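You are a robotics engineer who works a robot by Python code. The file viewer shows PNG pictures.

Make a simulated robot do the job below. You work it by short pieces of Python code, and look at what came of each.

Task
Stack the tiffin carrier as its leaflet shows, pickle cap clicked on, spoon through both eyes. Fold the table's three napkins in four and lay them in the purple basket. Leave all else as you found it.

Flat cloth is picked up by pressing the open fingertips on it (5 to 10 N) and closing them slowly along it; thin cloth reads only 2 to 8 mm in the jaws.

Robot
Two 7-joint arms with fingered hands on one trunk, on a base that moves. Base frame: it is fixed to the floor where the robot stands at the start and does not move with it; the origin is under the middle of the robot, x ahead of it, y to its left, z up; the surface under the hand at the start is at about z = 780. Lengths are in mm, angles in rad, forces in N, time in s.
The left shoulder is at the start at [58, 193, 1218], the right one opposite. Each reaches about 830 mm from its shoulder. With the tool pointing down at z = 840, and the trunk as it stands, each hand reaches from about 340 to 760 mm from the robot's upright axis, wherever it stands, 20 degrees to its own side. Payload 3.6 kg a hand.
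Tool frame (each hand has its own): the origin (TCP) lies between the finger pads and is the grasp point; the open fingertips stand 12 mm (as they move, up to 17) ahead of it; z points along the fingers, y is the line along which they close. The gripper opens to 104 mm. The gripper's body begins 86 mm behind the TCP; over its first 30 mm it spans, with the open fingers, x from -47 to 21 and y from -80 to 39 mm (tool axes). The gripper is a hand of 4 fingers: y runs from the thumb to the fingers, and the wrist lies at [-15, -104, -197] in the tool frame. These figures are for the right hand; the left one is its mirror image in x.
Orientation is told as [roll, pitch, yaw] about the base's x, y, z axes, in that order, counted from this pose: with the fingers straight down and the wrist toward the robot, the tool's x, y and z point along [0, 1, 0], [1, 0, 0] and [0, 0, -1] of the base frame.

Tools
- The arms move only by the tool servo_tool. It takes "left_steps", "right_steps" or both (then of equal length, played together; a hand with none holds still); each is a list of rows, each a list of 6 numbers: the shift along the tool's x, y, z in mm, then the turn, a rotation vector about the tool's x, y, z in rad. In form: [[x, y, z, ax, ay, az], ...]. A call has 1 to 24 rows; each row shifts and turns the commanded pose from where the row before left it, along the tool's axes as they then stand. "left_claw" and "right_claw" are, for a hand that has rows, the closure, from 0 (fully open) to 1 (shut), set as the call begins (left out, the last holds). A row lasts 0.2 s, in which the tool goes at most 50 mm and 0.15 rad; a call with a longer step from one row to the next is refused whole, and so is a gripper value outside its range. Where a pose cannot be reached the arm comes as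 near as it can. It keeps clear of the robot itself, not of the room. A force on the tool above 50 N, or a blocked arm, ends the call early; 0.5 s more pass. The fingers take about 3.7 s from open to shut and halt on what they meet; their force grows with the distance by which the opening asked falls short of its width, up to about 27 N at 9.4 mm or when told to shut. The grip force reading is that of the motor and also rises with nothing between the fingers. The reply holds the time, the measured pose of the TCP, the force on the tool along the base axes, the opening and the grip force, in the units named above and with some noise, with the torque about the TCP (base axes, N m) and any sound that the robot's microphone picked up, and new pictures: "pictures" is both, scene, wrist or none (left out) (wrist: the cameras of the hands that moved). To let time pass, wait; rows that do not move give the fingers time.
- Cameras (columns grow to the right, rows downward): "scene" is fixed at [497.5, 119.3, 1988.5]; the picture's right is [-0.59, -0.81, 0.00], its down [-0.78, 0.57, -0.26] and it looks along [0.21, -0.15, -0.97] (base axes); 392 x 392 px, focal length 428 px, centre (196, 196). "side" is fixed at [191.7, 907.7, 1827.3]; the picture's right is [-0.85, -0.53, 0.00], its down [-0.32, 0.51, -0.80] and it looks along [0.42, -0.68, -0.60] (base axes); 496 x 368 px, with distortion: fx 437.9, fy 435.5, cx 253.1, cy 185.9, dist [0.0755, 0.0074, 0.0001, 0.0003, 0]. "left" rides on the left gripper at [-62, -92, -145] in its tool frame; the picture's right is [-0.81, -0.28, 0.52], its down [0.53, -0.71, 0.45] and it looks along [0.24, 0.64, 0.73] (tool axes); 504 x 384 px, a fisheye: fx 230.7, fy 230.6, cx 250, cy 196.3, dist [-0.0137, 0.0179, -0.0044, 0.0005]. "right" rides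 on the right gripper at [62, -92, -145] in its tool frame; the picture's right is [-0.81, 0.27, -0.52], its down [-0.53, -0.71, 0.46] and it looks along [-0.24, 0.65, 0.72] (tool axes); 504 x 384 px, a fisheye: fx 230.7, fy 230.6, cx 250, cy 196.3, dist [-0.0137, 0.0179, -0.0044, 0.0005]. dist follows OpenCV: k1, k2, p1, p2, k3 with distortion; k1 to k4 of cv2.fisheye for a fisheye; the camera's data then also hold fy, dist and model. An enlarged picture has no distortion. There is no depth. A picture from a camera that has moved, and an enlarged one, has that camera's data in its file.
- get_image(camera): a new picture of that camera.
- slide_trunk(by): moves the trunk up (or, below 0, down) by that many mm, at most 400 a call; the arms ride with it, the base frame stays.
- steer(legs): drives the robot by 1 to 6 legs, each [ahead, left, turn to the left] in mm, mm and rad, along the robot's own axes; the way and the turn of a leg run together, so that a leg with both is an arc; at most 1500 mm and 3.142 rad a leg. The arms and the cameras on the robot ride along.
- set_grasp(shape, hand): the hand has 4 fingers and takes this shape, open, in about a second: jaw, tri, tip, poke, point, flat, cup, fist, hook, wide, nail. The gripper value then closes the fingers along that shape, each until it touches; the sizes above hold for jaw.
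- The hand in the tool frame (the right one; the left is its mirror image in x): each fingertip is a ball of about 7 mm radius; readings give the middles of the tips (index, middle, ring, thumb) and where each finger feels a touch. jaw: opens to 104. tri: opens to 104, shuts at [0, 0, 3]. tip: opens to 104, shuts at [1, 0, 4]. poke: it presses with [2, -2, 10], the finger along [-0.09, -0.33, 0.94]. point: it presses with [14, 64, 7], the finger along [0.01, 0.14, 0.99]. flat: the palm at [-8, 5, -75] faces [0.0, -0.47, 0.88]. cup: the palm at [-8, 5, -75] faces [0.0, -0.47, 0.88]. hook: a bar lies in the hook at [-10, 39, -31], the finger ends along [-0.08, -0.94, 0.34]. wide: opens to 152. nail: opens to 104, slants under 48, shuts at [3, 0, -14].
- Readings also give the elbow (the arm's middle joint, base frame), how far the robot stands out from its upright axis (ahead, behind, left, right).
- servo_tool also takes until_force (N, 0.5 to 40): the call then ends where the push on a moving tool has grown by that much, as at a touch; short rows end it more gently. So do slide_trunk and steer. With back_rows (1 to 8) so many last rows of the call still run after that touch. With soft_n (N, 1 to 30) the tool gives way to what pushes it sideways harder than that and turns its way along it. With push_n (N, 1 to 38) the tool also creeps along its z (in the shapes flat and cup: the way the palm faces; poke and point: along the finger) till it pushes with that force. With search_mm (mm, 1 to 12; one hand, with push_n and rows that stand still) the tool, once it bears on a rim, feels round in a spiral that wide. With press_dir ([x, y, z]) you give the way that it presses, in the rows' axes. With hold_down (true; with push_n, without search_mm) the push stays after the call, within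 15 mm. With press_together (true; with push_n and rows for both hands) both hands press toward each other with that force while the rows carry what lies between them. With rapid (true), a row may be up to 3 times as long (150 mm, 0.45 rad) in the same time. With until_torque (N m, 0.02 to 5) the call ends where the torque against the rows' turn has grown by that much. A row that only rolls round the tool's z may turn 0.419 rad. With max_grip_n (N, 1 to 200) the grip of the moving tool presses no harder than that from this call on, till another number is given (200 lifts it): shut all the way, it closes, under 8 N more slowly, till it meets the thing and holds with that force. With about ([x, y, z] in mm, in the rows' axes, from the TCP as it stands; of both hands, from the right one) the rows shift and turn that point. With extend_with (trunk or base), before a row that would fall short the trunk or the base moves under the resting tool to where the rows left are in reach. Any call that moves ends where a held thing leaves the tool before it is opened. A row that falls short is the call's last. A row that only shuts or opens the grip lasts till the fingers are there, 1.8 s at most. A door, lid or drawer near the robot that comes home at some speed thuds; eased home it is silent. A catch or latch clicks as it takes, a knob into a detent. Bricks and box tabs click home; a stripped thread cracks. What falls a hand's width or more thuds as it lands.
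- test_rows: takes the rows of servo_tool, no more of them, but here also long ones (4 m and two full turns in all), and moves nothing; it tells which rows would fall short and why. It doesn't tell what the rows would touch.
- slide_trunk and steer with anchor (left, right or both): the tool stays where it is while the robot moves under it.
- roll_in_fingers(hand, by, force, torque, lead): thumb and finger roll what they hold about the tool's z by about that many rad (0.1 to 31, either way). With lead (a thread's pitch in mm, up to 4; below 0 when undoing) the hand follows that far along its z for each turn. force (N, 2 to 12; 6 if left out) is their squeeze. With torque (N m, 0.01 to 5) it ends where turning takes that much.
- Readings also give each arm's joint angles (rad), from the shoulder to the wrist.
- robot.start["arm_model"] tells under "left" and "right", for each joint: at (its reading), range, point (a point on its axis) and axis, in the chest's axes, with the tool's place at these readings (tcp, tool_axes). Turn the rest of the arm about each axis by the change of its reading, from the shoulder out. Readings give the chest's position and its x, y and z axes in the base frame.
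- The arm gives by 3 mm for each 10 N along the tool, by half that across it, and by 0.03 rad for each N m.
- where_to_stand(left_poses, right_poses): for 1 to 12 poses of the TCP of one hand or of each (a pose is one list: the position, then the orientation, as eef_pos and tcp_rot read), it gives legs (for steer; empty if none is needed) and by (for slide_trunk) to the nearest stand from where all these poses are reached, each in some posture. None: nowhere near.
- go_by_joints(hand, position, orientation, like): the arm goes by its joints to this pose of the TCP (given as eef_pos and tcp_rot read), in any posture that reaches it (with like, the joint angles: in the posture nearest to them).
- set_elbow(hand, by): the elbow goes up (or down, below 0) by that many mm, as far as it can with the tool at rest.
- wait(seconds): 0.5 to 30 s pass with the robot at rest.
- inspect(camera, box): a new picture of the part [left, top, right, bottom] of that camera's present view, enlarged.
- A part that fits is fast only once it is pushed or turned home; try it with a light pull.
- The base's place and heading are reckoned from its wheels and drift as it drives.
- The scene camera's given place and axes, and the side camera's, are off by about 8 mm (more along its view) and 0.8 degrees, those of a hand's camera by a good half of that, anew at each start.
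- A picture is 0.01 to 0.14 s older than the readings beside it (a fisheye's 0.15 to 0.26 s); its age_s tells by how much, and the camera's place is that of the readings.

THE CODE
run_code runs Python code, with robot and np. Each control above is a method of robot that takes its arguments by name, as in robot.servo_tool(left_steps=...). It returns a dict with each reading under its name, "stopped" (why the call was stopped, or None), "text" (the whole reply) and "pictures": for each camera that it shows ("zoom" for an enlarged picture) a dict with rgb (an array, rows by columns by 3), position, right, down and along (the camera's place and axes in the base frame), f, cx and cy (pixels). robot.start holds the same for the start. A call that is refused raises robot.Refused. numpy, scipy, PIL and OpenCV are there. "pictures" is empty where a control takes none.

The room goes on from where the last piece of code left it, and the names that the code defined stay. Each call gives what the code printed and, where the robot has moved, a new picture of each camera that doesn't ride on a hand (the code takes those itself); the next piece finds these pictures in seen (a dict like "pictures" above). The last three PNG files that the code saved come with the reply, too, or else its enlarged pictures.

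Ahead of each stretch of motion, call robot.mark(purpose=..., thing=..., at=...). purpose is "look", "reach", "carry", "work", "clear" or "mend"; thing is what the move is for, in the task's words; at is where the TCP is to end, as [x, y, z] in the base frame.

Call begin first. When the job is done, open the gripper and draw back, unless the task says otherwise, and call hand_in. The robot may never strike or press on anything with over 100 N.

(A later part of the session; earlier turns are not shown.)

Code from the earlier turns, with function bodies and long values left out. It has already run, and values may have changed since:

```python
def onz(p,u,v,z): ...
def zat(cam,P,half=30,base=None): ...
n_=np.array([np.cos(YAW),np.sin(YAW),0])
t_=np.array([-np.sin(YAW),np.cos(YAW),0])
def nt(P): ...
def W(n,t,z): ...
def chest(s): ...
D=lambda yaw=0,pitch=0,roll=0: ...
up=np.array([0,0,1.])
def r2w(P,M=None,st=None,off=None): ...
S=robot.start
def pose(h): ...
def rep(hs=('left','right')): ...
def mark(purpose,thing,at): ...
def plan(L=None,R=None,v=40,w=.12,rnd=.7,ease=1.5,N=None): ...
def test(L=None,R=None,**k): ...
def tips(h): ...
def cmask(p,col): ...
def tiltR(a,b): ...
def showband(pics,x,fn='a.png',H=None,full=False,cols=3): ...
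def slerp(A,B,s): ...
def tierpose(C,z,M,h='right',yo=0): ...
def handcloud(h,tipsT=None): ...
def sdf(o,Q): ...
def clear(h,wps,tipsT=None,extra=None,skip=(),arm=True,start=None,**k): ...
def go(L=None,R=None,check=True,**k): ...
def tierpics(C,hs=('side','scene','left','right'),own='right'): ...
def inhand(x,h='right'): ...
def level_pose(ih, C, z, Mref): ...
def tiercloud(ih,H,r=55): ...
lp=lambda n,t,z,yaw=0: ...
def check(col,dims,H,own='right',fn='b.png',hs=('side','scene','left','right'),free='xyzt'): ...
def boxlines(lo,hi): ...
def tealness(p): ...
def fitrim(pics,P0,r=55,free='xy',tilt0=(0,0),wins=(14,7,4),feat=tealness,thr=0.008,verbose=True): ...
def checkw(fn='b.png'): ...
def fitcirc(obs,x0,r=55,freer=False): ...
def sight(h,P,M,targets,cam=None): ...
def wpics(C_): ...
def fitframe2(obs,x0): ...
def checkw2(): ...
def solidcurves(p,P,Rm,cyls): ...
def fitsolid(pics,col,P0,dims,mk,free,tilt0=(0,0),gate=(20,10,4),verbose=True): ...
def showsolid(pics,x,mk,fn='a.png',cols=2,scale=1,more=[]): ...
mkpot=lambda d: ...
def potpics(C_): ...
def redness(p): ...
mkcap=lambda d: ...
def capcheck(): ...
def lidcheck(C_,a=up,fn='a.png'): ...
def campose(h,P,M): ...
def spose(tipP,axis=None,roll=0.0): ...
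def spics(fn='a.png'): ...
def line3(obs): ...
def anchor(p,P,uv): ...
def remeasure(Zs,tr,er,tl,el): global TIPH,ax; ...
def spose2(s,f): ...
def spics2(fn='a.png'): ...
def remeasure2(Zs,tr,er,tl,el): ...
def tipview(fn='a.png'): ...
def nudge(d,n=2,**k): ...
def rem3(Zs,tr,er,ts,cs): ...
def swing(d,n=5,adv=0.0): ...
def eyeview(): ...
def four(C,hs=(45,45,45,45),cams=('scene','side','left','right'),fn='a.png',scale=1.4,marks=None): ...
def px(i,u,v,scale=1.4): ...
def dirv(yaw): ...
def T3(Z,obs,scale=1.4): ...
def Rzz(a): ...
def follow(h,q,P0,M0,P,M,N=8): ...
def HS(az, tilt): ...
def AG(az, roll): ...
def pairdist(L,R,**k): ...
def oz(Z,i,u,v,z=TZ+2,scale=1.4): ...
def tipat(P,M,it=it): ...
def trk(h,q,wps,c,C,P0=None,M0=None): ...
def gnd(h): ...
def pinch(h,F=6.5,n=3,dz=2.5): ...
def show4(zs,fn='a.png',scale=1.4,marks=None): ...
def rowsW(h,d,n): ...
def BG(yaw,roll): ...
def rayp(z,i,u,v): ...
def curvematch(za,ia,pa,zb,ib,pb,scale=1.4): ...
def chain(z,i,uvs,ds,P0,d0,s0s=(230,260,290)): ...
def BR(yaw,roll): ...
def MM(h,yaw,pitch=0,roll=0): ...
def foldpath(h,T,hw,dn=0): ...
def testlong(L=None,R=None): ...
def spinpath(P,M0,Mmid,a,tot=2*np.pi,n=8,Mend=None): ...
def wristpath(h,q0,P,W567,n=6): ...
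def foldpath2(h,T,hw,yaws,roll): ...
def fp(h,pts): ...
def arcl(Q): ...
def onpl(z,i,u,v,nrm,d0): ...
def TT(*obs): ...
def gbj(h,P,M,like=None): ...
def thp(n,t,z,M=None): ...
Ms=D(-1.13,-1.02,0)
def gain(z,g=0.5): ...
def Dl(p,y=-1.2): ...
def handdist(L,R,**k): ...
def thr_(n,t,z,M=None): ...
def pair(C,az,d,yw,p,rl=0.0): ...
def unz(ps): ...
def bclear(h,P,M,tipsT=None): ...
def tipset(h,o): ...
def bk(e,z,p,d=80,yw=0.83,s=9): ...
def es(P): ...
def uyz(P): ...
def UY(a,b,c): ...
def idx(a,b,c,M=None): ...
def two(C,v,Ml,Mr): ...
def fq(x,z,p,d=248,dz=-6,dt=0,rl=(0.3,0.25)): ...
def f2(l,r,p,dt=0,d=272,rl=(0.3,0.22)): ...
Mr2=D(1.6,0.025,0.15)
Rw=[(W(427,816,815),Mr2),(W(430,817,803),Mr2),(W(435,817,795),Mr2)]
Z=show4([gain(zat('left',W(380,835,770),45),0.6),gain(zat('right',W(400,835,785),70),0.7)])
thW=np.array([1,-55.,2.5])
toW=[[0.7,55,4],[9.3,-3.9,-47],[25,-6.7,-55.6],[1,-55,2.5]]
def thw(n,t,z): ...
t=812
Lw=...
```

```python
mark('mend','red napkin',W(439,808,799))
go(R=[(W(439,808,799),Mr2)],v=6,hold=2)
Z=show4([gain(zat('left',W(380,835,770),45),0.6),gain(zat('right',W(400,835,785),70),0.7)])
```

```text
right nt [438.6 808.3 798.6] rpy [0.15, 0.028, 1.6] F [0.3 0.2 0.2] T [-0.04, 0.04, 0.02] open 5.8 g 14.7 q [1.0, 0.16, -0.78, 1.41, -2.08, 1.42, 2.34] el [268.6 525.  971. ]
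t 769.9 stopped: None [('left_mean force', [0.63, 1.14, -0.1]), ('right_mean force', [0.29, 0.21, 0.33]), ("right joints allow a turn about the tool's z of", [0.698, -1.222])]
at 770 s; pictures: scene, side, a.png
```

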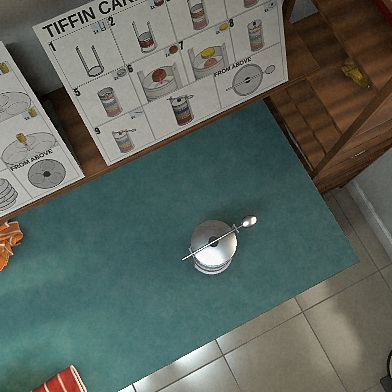

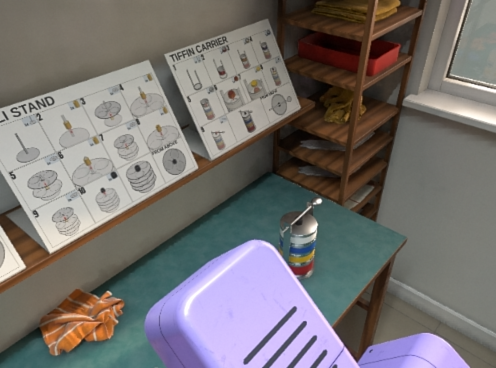

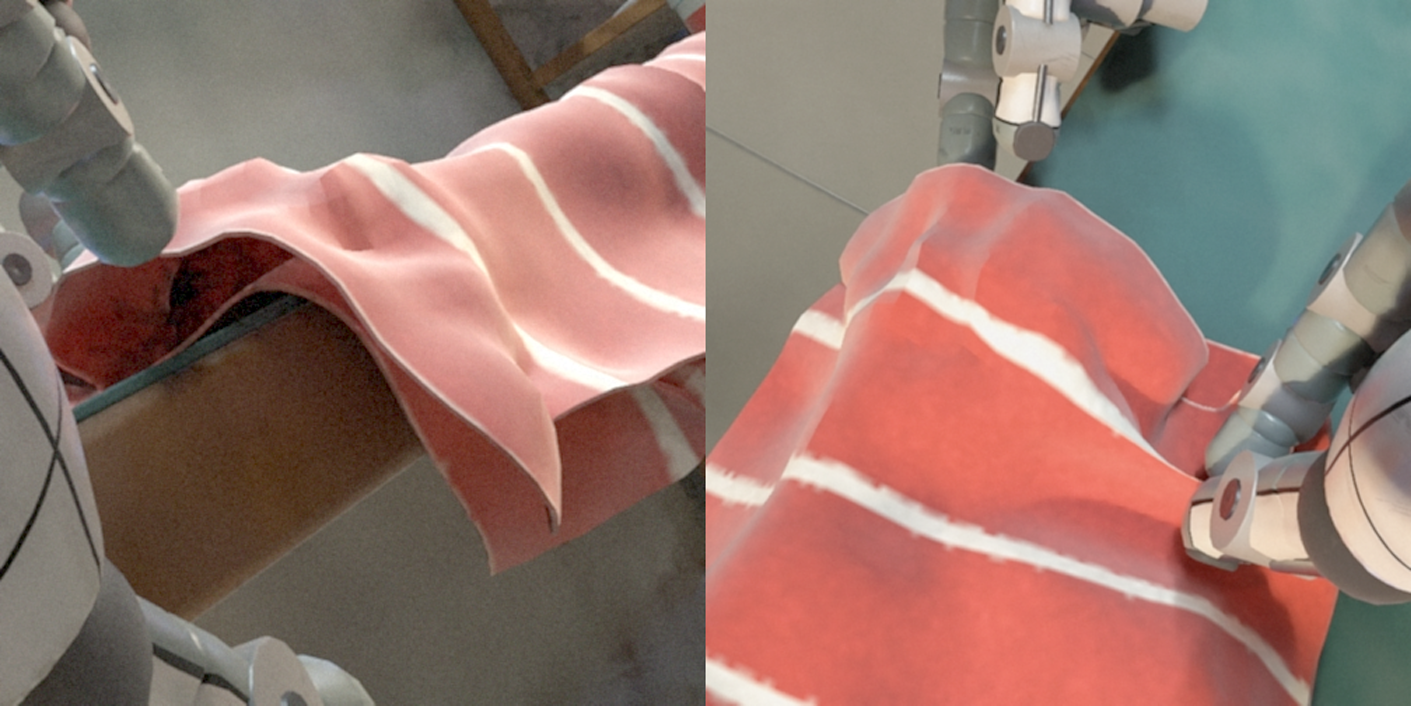

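```python
T3(Z,{0:(612,388),1:(800,320)}); T3(Z,{0:(553,530),1:(840,265)})
for n0 in (358,366): print(n0,[nt(onpl(Z[0],0,u,v,n_,W(n0,0,0)@n_)).round().tolist() for u,v in [(493,574),(690,473)]])
t=818
for Mx,nn in ((Ms,381),(D(-1.13,-0.92,0),381),(D(-1.05,-0.95,0),383)):
    Lw=[(W(*p)-Mx@thW,Mx) for p in [(362,880,722),(nn-5,t+12,714),(nn,t,714),(nn,t,724),(nn-6,t,734),(366,t,741),(356,t,750),(348,t,760),(344,t,770)]]
    clear('left',Lw,tipsT=toW,v=12); print(nt(Lw[2][0]+Mx@np.array(toW[0])).round())
hc=handcloud('left',toW); print(hc[38])
```

```text
[345.2 833.6 747. ] [0.8, 0.8]
[344.3 858.4 737.9] [2.9, 2.9]
358 [[358.0, 860.0, 736.0], [358.0, 809.0, 729.0]]
366 [[366.0, 850.0, 735.0], [366.0, 796.0, 726.0]]
left 16 rows; clearances {'table': (-4, 8, 38)} max q4 1.7 ikerr 0.0
[406. 765. 807.]
left 17 rows; clearances {'table': (-3, 8, 8)} max q4 1.78 ikerr 0.0
[410. 757. 801.]
left 17 rows; clearances {'table': (-3, 8, 8)} max q4 1.79 ikerr 0.0
[415. 761. 803.]
[  22.   -42.5 -126.2   26.5]
at 770 s; pictures: none, as the robot has not moved
```

```python
Mx=D(-0.96,-1.02,0); nn=382
Lw=[(W(*p)-Mx@thW,Mx) for p in [(355,882,720),(nn-6,t+12,714),(nn,t,714),(nn,t,723),(nn-7,t,733),(365,t,740),(355,t,749),(347,t,759),(343,t,769)]]
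clear('left',Lw,tipsT=toW,v=12); handdist(Lw,[pose('right')],v=12)
mark('reach','red napkin',W(344,t,782))
P,M=pose('left')
go([(P-n_*8+t_*2+up*4,Mx)],lc=1-95/104,N=6,show=False); print(S['left_fingertips'])
go(Lw,v=11,show=False); rep(['left']); print(nt(tips('left')[3]))
Z=show4([gain(zat('left',W(350,825,775),60),0.6),gain(zat('right',W(360,835,785),60),0.7)])
```

```text
left 16 rows; clearances {'table': (-4, 7, 8)} max q4 1.77 ikerr 0.0
hand gap [59, 50, 42, 35, 29, 26, 23, 17, 12, 13, 21, 31, 41, 47, 49, 49]
[[-0.2, 53.8, 2.7], [9.4, -3.9, -47.2], [24.4, -6.6, -54.6], [0.5, -55.2, 3.2]]
left nt [357.4 795.1 817.1] rpy [0.005, -1.019, -0.966] F [ 0.6  1.1 -0.6] T [-0.09, -0.03, -0.21] open 93.2 g 0.2 q [-0.01, 0.31, -0.14, 1.77, -0.95, 0.84, 1.11] el [ -10.  1036.1  935. ]
t 775.3 stopped: None [("left joints allow a turn about the tool's z of", [3.316, -1.92])]
[342.8 817.3 768.4]
at 775 s; pictures: scene, side, a.png
```

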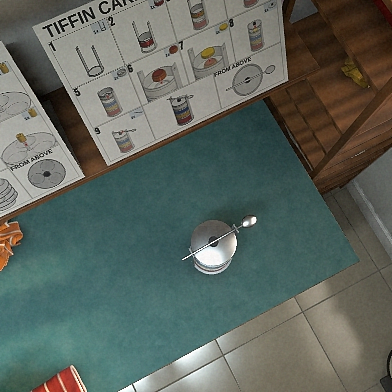

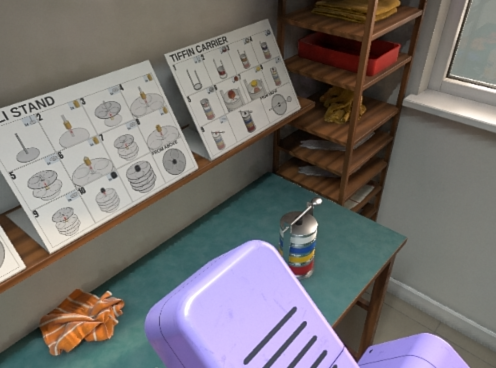

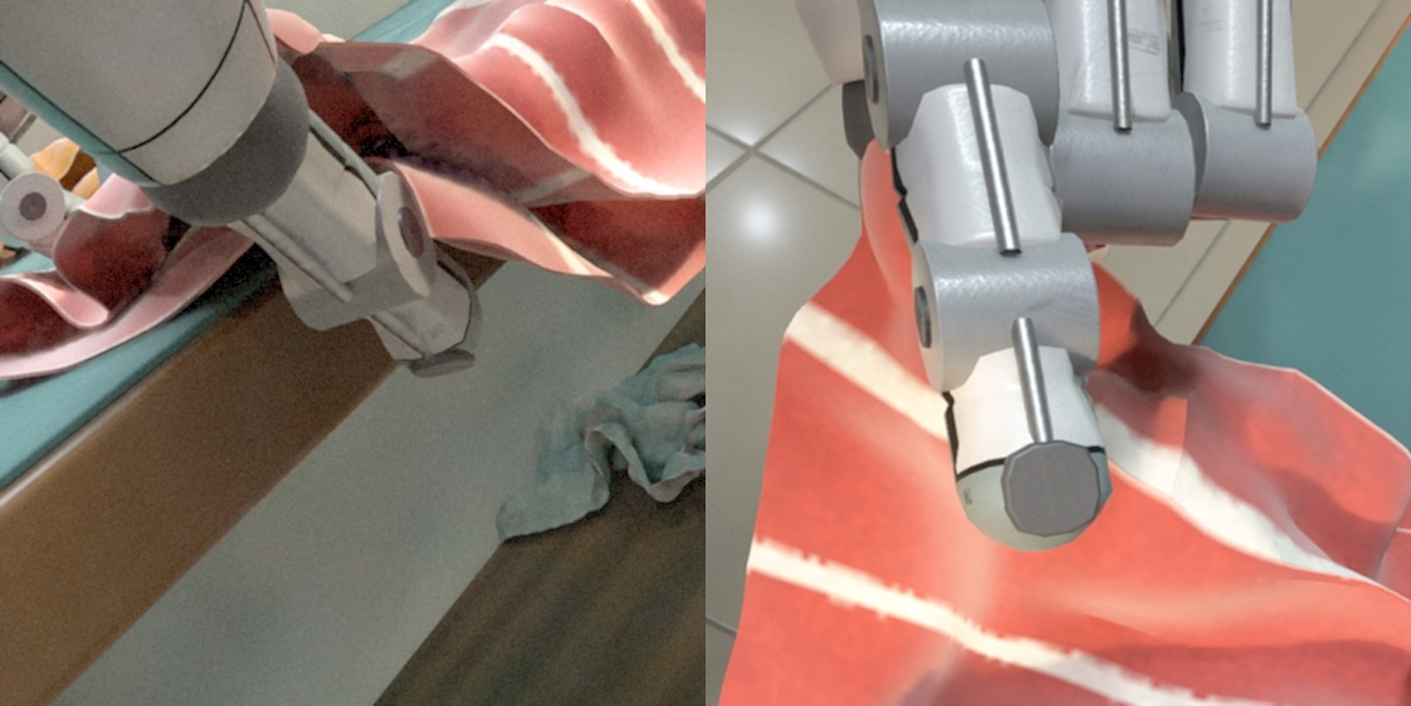

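```python
print(nt(Z[0]['position']))
for t0 in (800,808,816): print(nt(onpl(Z[0],0,585,272,t_,W(0,t0,0)@t_)),nt(onpl(Z[0],0,432,238,t_,W(0,t0+22,0)@t_)),nt(onpl(Z[0],0,660,303,t_,W(0,t0-36,0)@t_)))
```

```text
[199.6 908.5 814.9]
[326.5 800.  760.3] [325.4 822.  779.5] [354.4 764.  734.1]
[317.1 808.  764.3] [313.8 830.  782.7] [345.8 772.  738.6]
[307.8 816.  768.4] [302.2 838.  786. ] [337.2 780.  743. ]
at 775 s; pictures: none, as the robot has not moved
```

```python
go([(W(346,820,783),Mx)],lc=1.0,N=17,ease=0.5,max_grip_n=15); print(S['left_fingertips'])
Z=show4([gain(zat('left',W(350,825,775),60),0.6),gain(zat('right',W(370,825,785),70),0.7)])
```

```text
left nt [345.9 819.8 783.7] rpy [0.005, -1.021, -0.968] F [ 0.6  1.2 -0.3] T [-0.05, -0.02, -0.21] open 0.0 g 11.3 q [-0.01, 0.31, -0.09, 1.63, -0.88, 0.96, 1.0] el [  -9.8 1035.2  934. ]
t 779.2 stopped: None [("left joints allow a turn about the tool's z of", [3.316, -2.967])]
[[-2.0, 3.4, 3.7], [9.4, -3.9, -47.2], [24.4, -6.6, -54.6], [0.3, -9.8, 4.0]]
at 779 s; pictures: scene, side, a.png
```

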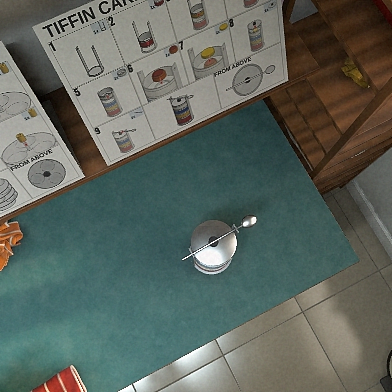

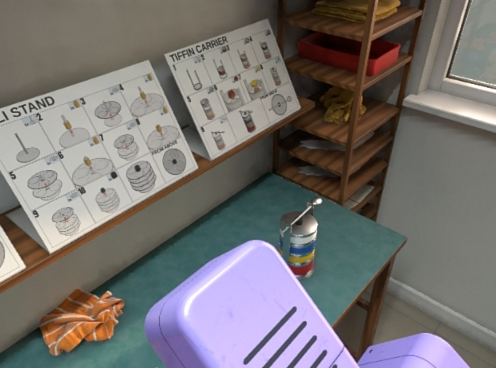

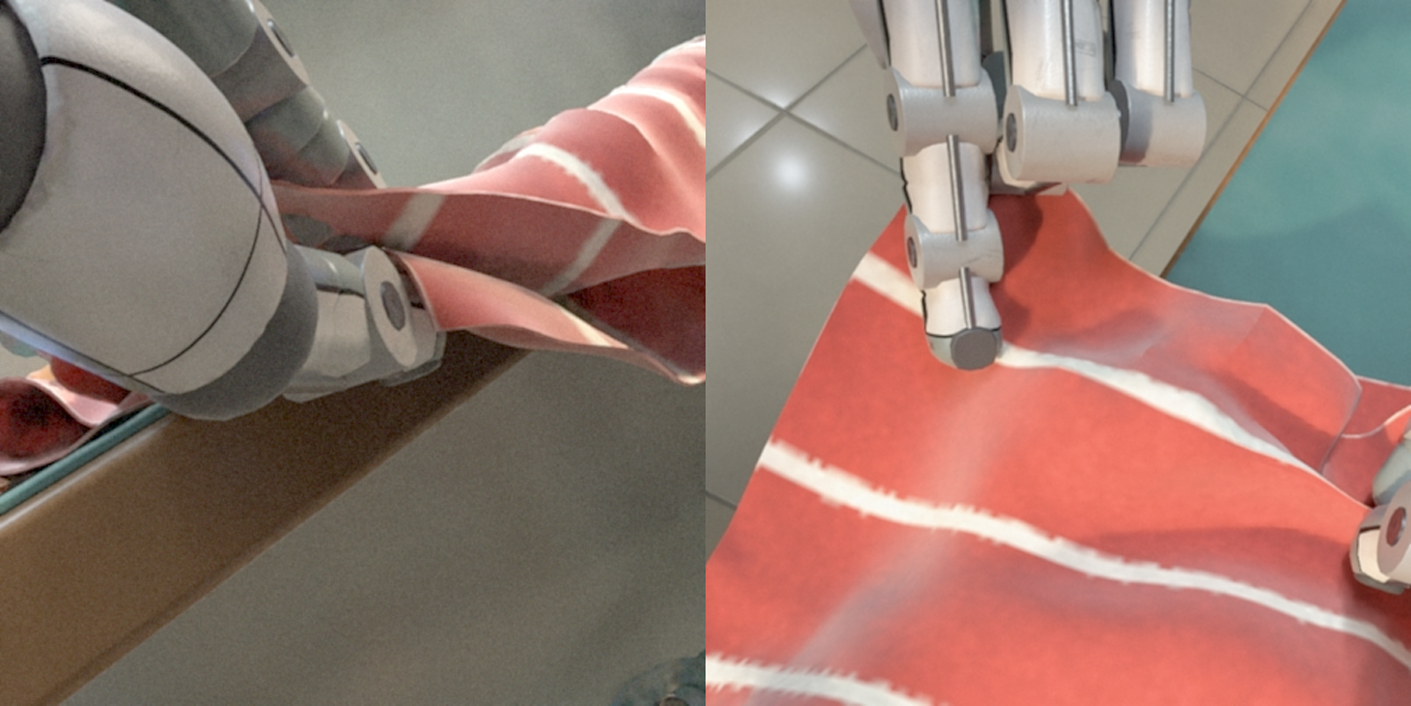

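```python
print(nt(onz(seen['scene'],74,365,792)))
def arc2(tl0,tl1,tr0,tr1,nl,nr,hl=96,hr=84,rl=0.12,rr=0.28):
    L=[];R=[]
    for k,th_ in enumerate([0.35,0.9,1.57,2.2,2.7,np.pi]):
        s=th_/np.pi; c=(1-np.cos(th_))/2
        L.append((W(nl[0]+(nl[1]-nl[0])*s,tl0+(tl1-tl0)*c,786+hl*np.sin(th_)+20*s),D(-0.96-0.24*min(1,s*3),-1.0+1.35*s**0.9,rl*min(1,s*3))))
        R.append((W(nr[0]+(nr[1]-nr[0])*s,tr0+(tr1-tr0)*c,798+hr*np.sin(th_)*0.9+8*s),D(1.6,0.02-0.47*s,0.15+(rr-0.15)*min(1,s*3))))
    return L,R
L,R=arc2(820,578,808,590,(346,364),(440,464))
test(L,R,v=18,w=0.09); handdist(L,R,v=18,w=0.09); pairdist(L,R,v=18,w=0.09); clear('left',L); clear('right',R)
c_,C_=r2w(*chest(S))
for h,x in (('left',L),('right',R)): trk(h,np.array(S[h+'_joint angles']),[(str(i),P,M) for i,(P,M) in enumerate(x)],c_,C_)
```

```text
[498.4 539.2 792. ]
21 rows every row is in reach
left fingertips at the last pose, as now bent (base frame): [[453.0, 511.0, 802.0], [460.0, 499.0, 858.0], [474.0, 502.0, 868.0], [457.0, 522.0, 806.0]]
right fingertips at the last pose, as now bent (base frame): [[553.0, 523.0, 811.0], [572.0, 479.0, 855.0], [589.0, 474.0, 857.0], [551.0, 510.0, 806.0]]
hand gap [63, 63, 63, 62, 63, 63, 64, 64, 65, 65, 63, 63, 62, 62, 61, 58, 56, 54, 52, 51, 51]
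[94, 96, 97, 97, 97, 97, 97, 97, 97, 98, 98, 98, 98, 99, 99, 99, 99, 99, 100, 100, 100]
left 14 rows; clearances {'table': (15, 13, 0)} max q4 2.34 ikerr 5.3
right 9 rows; clearances {'table': (17, 8, 24)} max q4 1.46 ikerr 0.0
left 0 0.0 [-0.03, 0.54, -0.21, 1.96, -1.13, 0.63, 1.39] el [ -18. 1093.  960.] wr [ 245. 1002.  881.]
left 1 0.0 [0.16, 0.64, -0.39, 2.25, -2.0, 0.65, 2.33] el [  35. 1118.  963.] wr [270. 950. 979.]
left 2 0.0 [0.44, 0.29, -0.6, 2.33, -2.59, 1.26, 2.75] el [ 106. 1015.  916.] wr [ 291.  840. 1054.]
left 3 0.0 [0.66, 0.03, -0.85, 2.09, -2.84, 1.55, 2.9] el [170. 927. 921.] wr [ 311.  726. 1073.]
left 4 11.5 [0.82, -0.09, -0.98, 1.79, -2.84, 1.6, 2.98] el [211. 888. 942.] wr [ 336.  654. 1057.]
left 5 16.0 [0.9, -0.19, -1.04, 1.51, -2.84, 1.6, 2.98] el [227. 857. 958.] wr [ 355.  608. 1028.]
right 0 0.0 [1.02, 0.17, -0.72, 1.43, -1.99, 1.47, 2.34] el [268. 520. 975.] wr [ 498.  692. 1012.]
right 1 0.0 [1.03, 0.24, -0.63, 1.45, -1.84, 1.57, 2.31] el [271. 497. 982.] wr [ 516.  644. 1033.]
right 2 0.0 [1.0, 0.37, -0.49, 1.46, -1.67, 1.64, 2.2] el [259. 456. 986.] wr [ 525.  560. 1036.]
right 3 0.0 [0.96, 0.46, -0.4, 1.34, -1.55, 1.7, 1.99] el [246. 428. 990.] wr [ 530.  481. 1010.]
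right 4 0.0 [0.96, 0.47, -0.36, 1.14, -1.5, 1.73, 1.78] el [246. 423. 992.] wr [534. 436. 970.]
right 5 0.0 [1.0, 0.44, -0.37, 0.91, -1.5, 1.75, 1.59] el [257. 433. 995.] wr [538. 417. 928.]
at 780 s; pictures: scene, side
```

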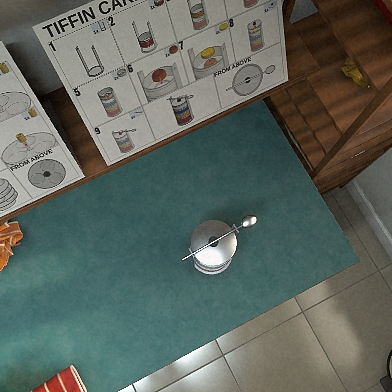

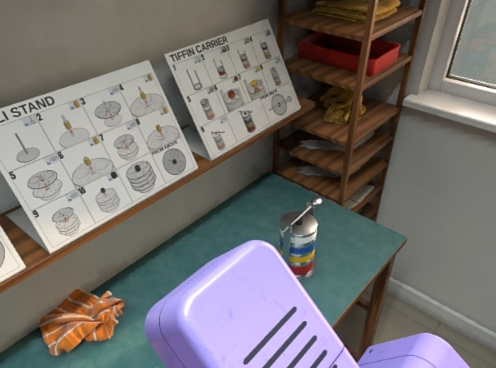

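```python
L,R=arc2(820,578,808,588,(346,363),(440,466),rl=0.08,rr=0.2)
mark('work','red napkin',L[-1][0])
go(L,R,v=17,w=0.085)
Cc=W(420,600,785)
Z=show4([gain(zat('left',Cc,100),0.7),gain(zat('right',Cc,100),0.7),zat('scene',W(450,560,790),35),gain(zat('right',W(380,550,780),50),0.7)])
```

```text
left nt [365.5 578.  807. ] rpy [0.068, 0.347, -1.201] F [ 0.1 -0.3  0.8] T [0.01, -0.08, 0.01] open 0.0 g 15.0 q [0.87, -0.2, -1.01, 1.51, -2.86, 1.61, 3.0] el [231.3 852.1 957. ]
right nt [465.3 587.9 807.4] rpy [0.195, -0.449, 1.596] F [-0.3  0.2  0.3] T [-0.07, 0.01, 0.04] open 5.5 g 14.8 q [0.94, 0.48, -0.36, 1.03, -1.46, 1.67, 1.59] el [242.1 418.9 990. ]
t 784.6 stopped: None [("left joints allow a turn about the tool's z of", [1.222, 0.0]), ("right joints allow a turn about the tool's z of", [1.396, -4.538])]
at 785 s; pictures: scene, side, a.png
```

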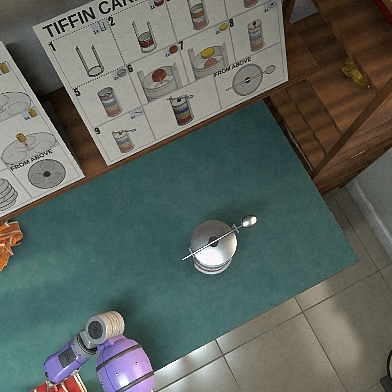

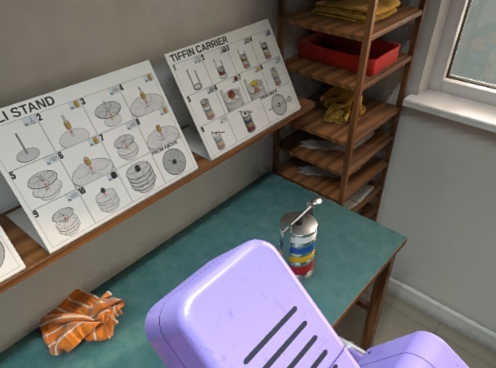

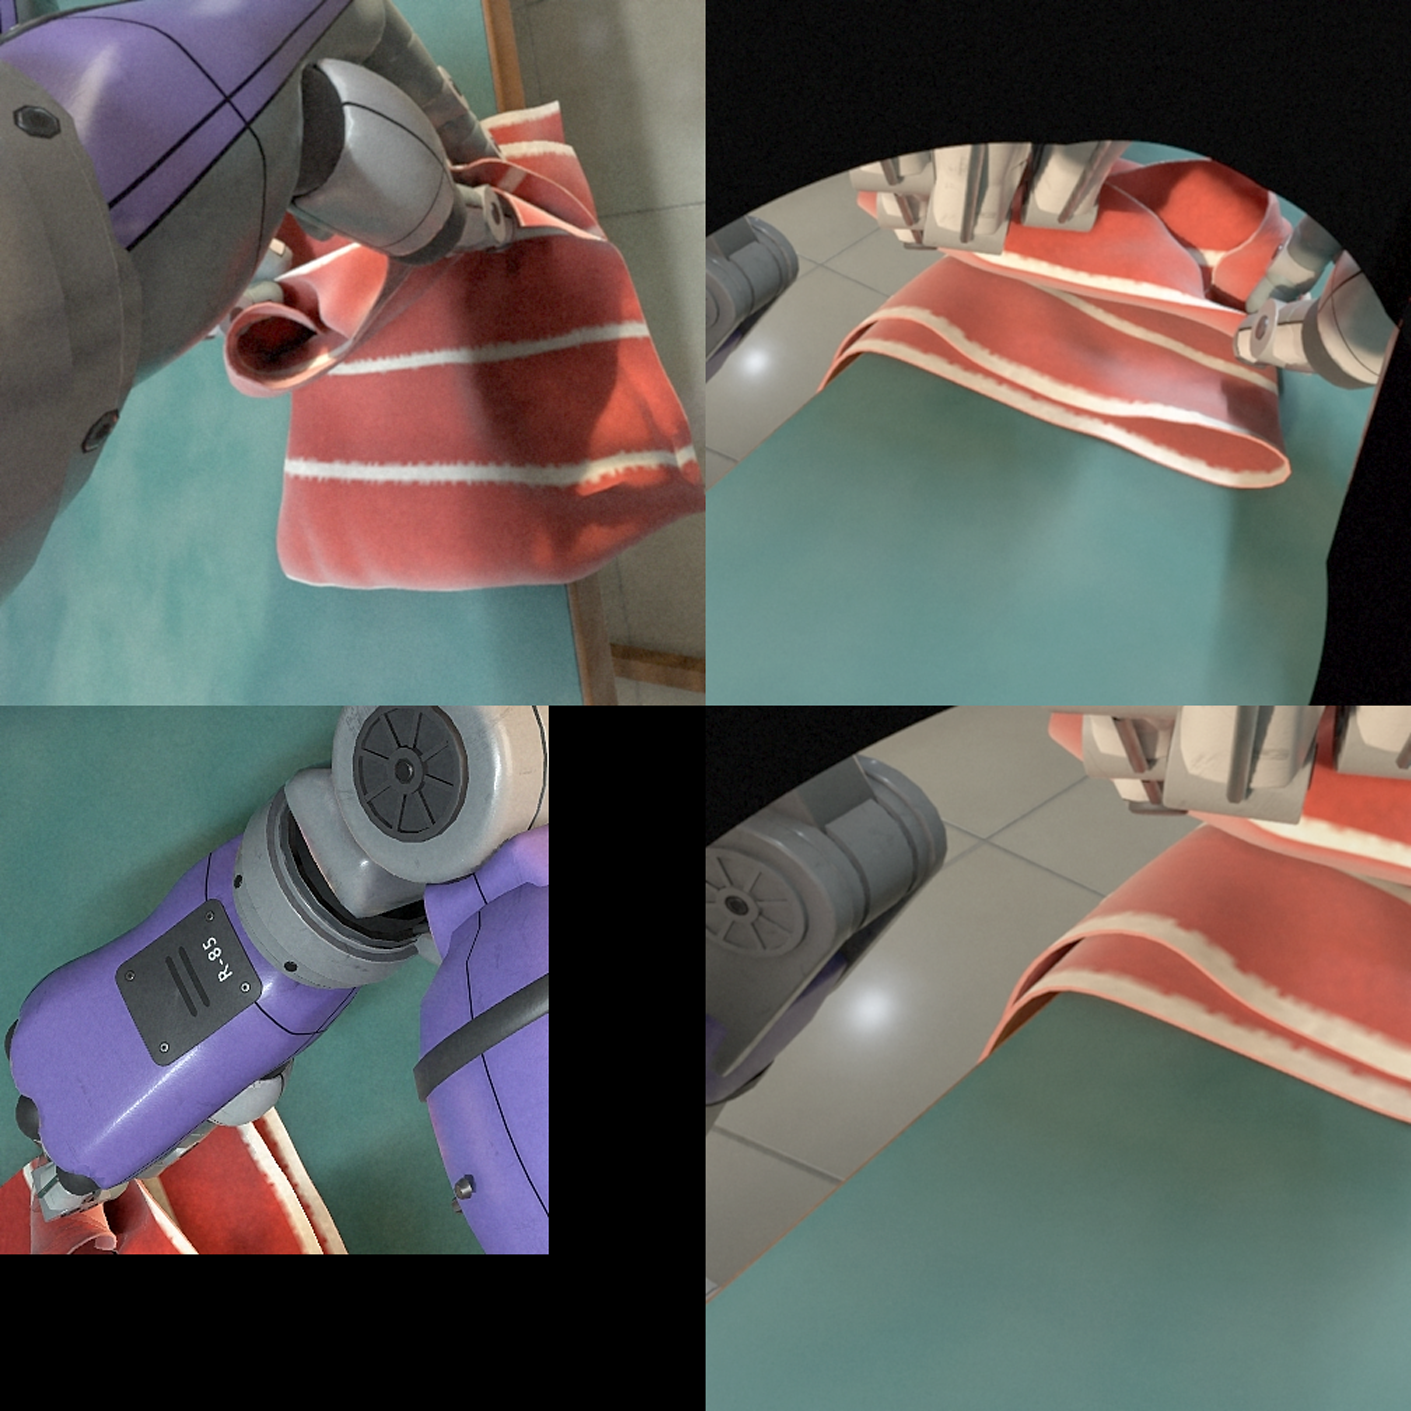

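```python
(Pl,Ml),(Pr,Mr)=pose('left'),pose('right')
for Ml2 in (Ml,D(-1.1,0.3,0.05),D(-1.0,0.25,0)):
    L=[(Pl-t_*24+up*1,slerp(Ml,Ml2,0.5)),(Pl-t_*52+up*7,Ml2),(Pl-t_*55+up*50,Ml2)]
    R=[(Pr-t_*28+up*0,Mr),(Pr-t_*62+up*4,Mr),(Pr-t_*70+up*50,Mr)]
    test(L,R,v=12)
print(nt(oz(Z,0,285,575,790)),nt(oz(Z,0,570,583,790)),nt(oz(Z,0,290,467,795)),nt(oz(Z,0,330,367,795)),nt(oz(Z,1,1290,470,785)),nt(oz(Z,1,865,352,780)))
```

```text
11 rows left hand would fall short: row 4 (row 4: joint 5, 7 at its end (1 is at the shoulder); short by 11.0 mm and 0.017 rad; the last pose is in reach with the trunk moved by -50.0 mm; with extend_with the robot looks for a place from which the rows are in reach)
left fingertips at the last pose, as now bent (base frame): [[442.0, 457.0, 852.0], [452.0, 442.0, 913.0], [467.0, 444.0, 922.0], [448.0, 467.0, 857.0]]
right fingertips at the last pose, as now bent (base frame): [[543.0, 451.0, 861.0], [558.0, 408.0, 907.0], [575.0, 402.0, 909.0], [542.0, 438.0, 856.0]]
11 rows left hand would fall short: row 2, 4, 6 (row 2: joint 5, 7 at its end (1 is at the shoulder); short by 9.0 mm and 0.035 rad; the last pose is in reach with the trunk moved by -50.0 mm; with extend_with the robot looks for a place from which the rows are in reach)
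left fingertips at the last pose, as now bent (base frame): [[442.0, 457.0, 852.0], [454.0, 446.0, 914.0], [469.0, 450.0, 922.0], [447.0, 468.0, 856.0]]
right fingertips at the last pose, as now bent (base frame): [[543.0, 451.0, 861.0], [558.0, 408.0, 907.0], [575.0, 402.0, 909.0], [542.0, 438.0, 856.0]]
11 rows left hand would fall short: row 2, 3, 4, 5, 6 (row 2: joint 5, 7 at its end (1 is at the shoulder); short by 11.0 mm and 0.052 rad; another posture of the arm reaches the last pose; with extend_with the robot looks for a place from which the rows are in reach)
left fingertips at the last pose, as now bent (base frame): [[442.0, 456.0, 852.0], [456.0, 450.0, 914.0], [471.0, 457.0, 922.0], [446.0, 468.0, 855.0]]
right fingertips at the last pose, as now bent (base frame): [[543.0, 451.0, 861.0], [558.0, 408.0, 907.0], [575.0, 402.0, 909.0], [542.0, 438.0, 856.0]]
[486.3 706.7 790. ] [366.8 697.2 790. ] [475.  666.4 795. ] [451.1 630.8 795. ] [487.  567.5 785. ] [371.6 548.  780. ]
at 785 s; pictures: scene, side
```

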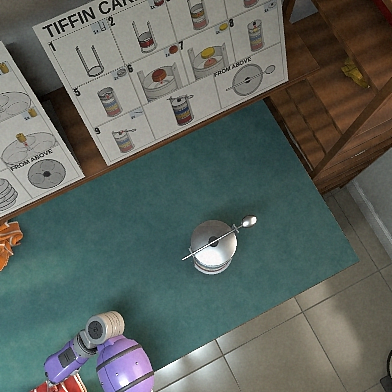

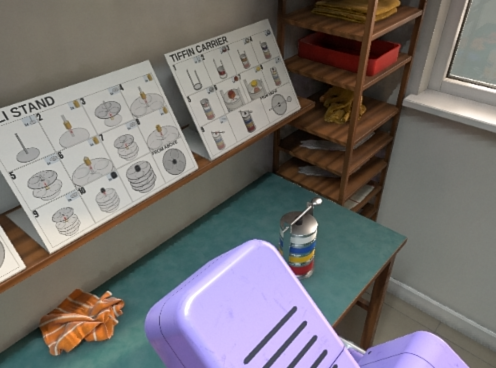

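```python
for Ml2 in (D(-1.35,0.35,0.07),D(-1.35,0.45,0.0),D(-1.3,0.5,-0.1),D(-1.45,0.3,0.15)):
    L=[(Pl-t_*24+up*1,slerp(Ml,Ml2,0.7)),(Pl-t_*52+up*7,Ml2),(Pl-t_*55+up*50,Ml2)]
    rows=plan(L,R,v=12); print(robot.test_rows(**{h+'_steps':r for h,r in rows.items()})['text'].split('\n')[0]); handdist(L,R,v=12)
```

```text
every row is in reach
hand gap [39, 40, 41, 42, 42, 43, 43, 43, 42, 42, 42]
every row is in reach
hand gap [38, 38, 37, 37, 37, 36, 36, 36, 36, 36, 36]
left hand would fall short: row 6, 7, 9 (row 6: joint 2, 7 at its end (1 is at the shoulder); short by 4.0 mm and 0.0 rad; the last pose is in reach with the trunk moved by -100.0 mm; with extend_with the robot looks for a place from which the rows are in reach)
hand gap [37, 34, 31, 29, 28, 26, 26, 26, 26, 26, 26]
every row is in reach
hand gap [40, 44, 48, 51, 52, 53, 54, 53, 53, 53, 53]
at 785 s; pictures: scene, side
```

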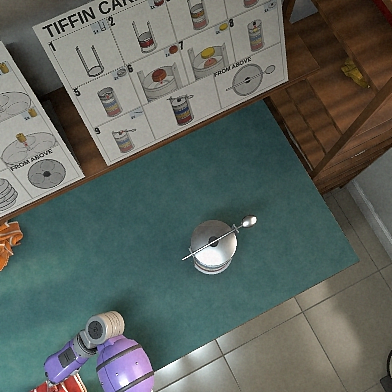

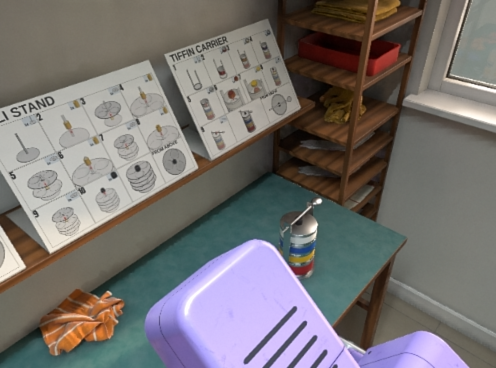

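```python
Ml2=D(-1.35,0.35,0.07)
mark('clear','red napkin',Pl-t_*55+up*50)
go([(Pl+up*3,slerp(Ml,Ml2,0.3))],[(Pr+up*3,Mr)],lc=1-22/104,rc=1-24/104,N=5,show=False)
L=[(Pl-t_*24+up*3,slerp(Ml,Ml2,0.7)),(Pl-t_*52+up*8,Ml2),(Pl-t_*55+up*55,Ml2)]
R=[(Pr-t_*28+up*3,Mr),(Pr-t_*62+up*6,Mr),(Pr-t_*72+up*55,Mr)]
go(L,R,v=12)
Z=show4([gain(zat('left',Cc,100),0.7),gain(zat('right',Cc,80),0.7),zat('scene',W(450,560,790),35),gain(zat('left',W(360,620,770),70),0.7)])
```

```text
left nt [365.4 540.4 812.5] rpy [0.071, 0.351, -1.322] F [-0.4 -0.6  0.6] T [0.05, -0.08, 0.02] open 19.5 g 0.0 q [1.02, -0.26, -1.14, 1.36, -2.71, 1.53, 3.01] el [262.5 832.6 984. ]
right nt [465.6 545.  812. ] rpy [0.195, -0.449, 1.595] F [0.2 0.1 0.4] T [-0.06, 0.0, 0.01] open 23.8 g 0.0 q [0.97, 0.54, -0.34, 0.95, -1.44, 1.74, 1.52] el [ 245.5  403.2 1002. ]
t 787.5 stopped: stopped in row 5 (left hand): the held thing left the tool; the commanded pose is now the measured one [("left joints allow a turn about the tool's z of", [0.873, 0.0]), ("right joints allow a turn about the tool's z of", [1.222, -0.698]), ('stopped in row 5 (left hand)', 'the held thing left the tool; the commanded pose is now the measured one')]
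at 788 s; pictures: scene, side, a.png
```

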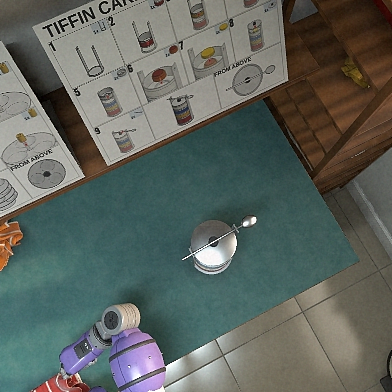

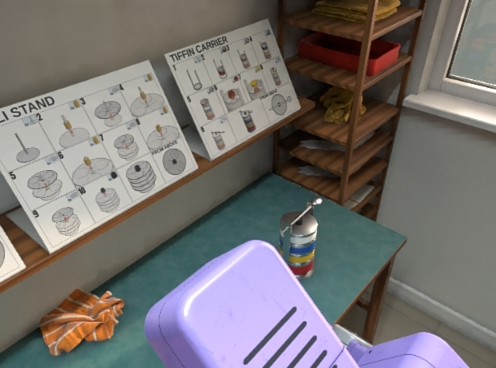

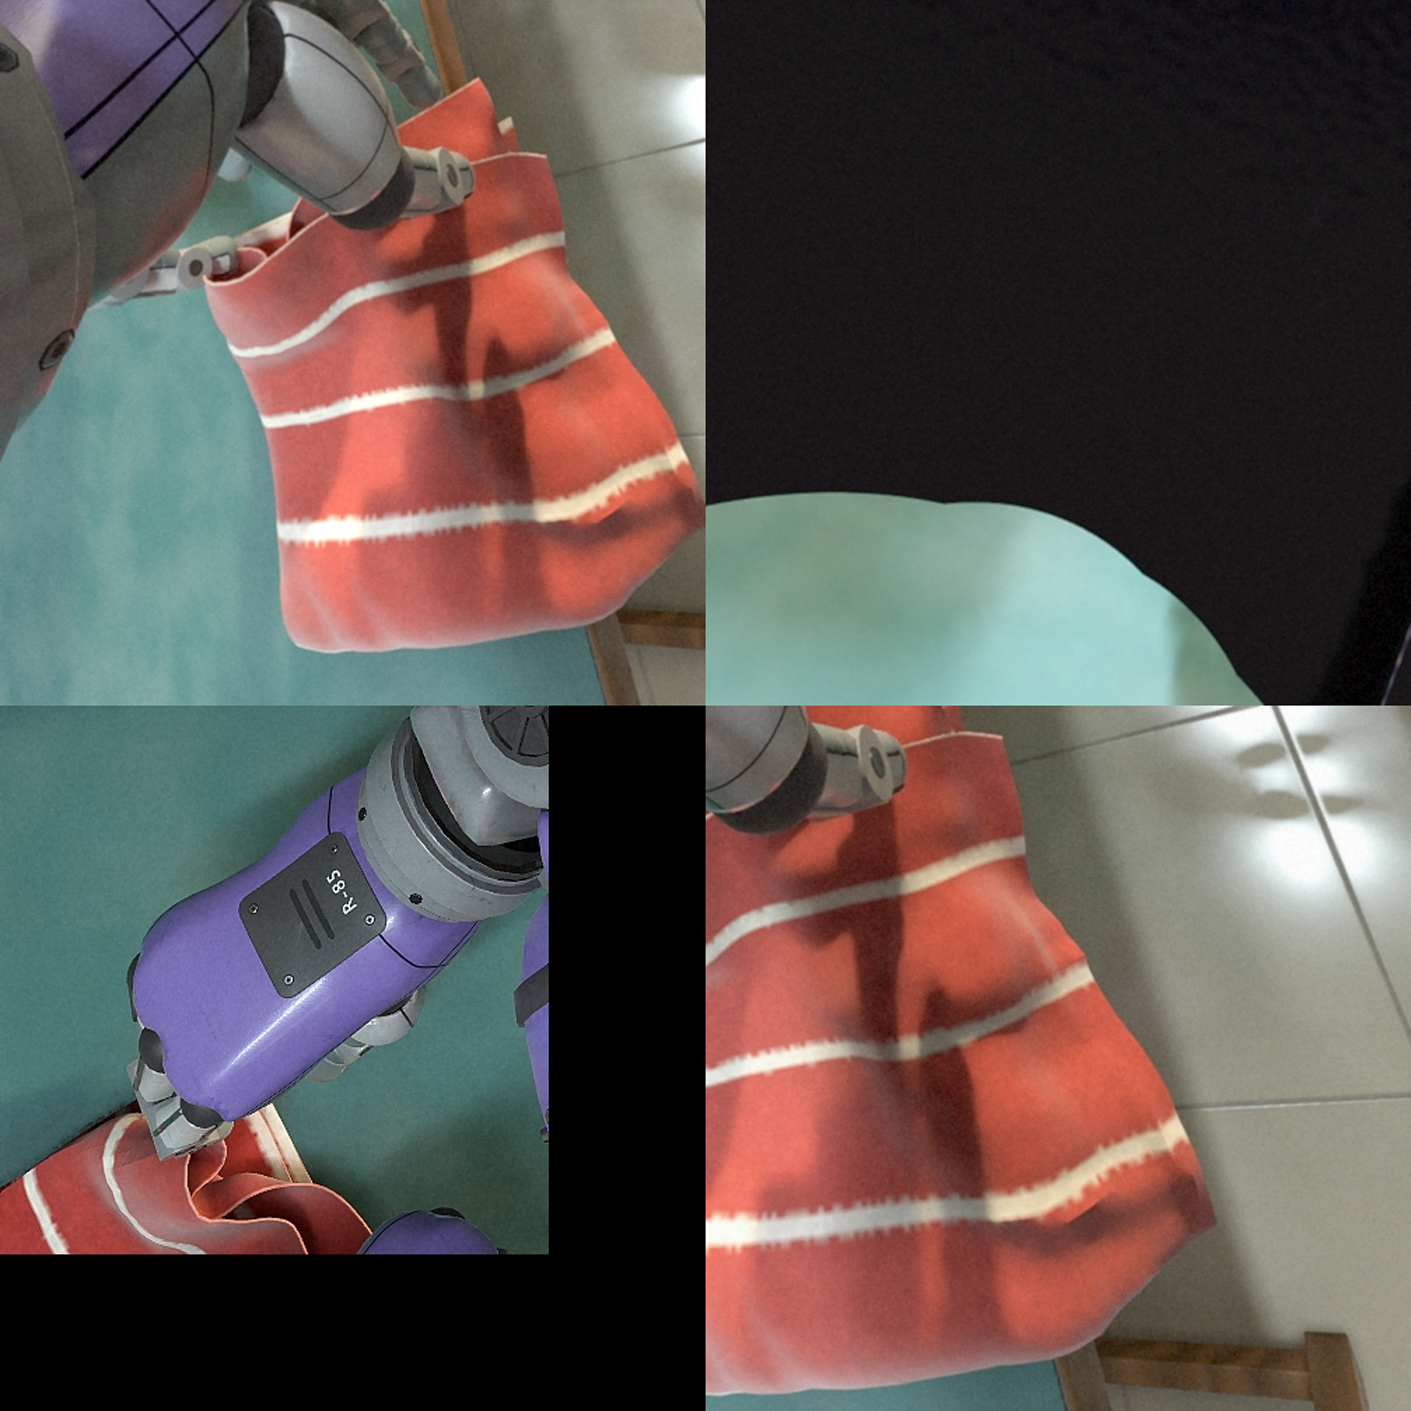

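```python
(Pl,Ml),(Pr,Mr)=pose('left'),pose('right')
L=[(Pl-t_*12+up*6,Ml2),(Pl-t_*12+up*55,Ml2)]
R=[(Pr-t_*26+up*1,Mr),(Pr-t_*40+up*45,D(1.5,-0.55,0.15))]
go(L,R,v=12)
Z=show4([gain(zat('left',Cc,90),0.7),gain(zat('right',Cc,80),0.7),zat('scene',W(450,560,790),35),gain(zat('left',W(400,560,790),50),0.7)])
```

```text
left nt [364.9 528.4 867.8] rpy [0.072, 0.349, -1.351] F [-0.5 -0.7  0.2] T [0.07, -0.09, 0.02] open 20.0 g 0.1 q [1.09, -0.32, -1.1, 1.41, -2.67, 1.66, 3.02] el [ 274.1  816.1 1003. ]
right nt [465.3 505.3 857.1] rpy [0.152, -0.546, 1.5] F [0.2 0.1 0.2] T [-0.02, 0.02, 0.02] open 23.8 g 0.0 q [0.89, 0.65, -0.22, 1.06, -1.29, 1.74, 1.58] el [ 217.9  371.7 1007. ]
t 789.7 stopped: None [("left joints allow a turn about the tool's z of", [0.698, 0.0]), ("right joints allow a turn about the tool's z of", [1.222, -4.712])]
at 790 s; pictures: scene, side, a.png
```

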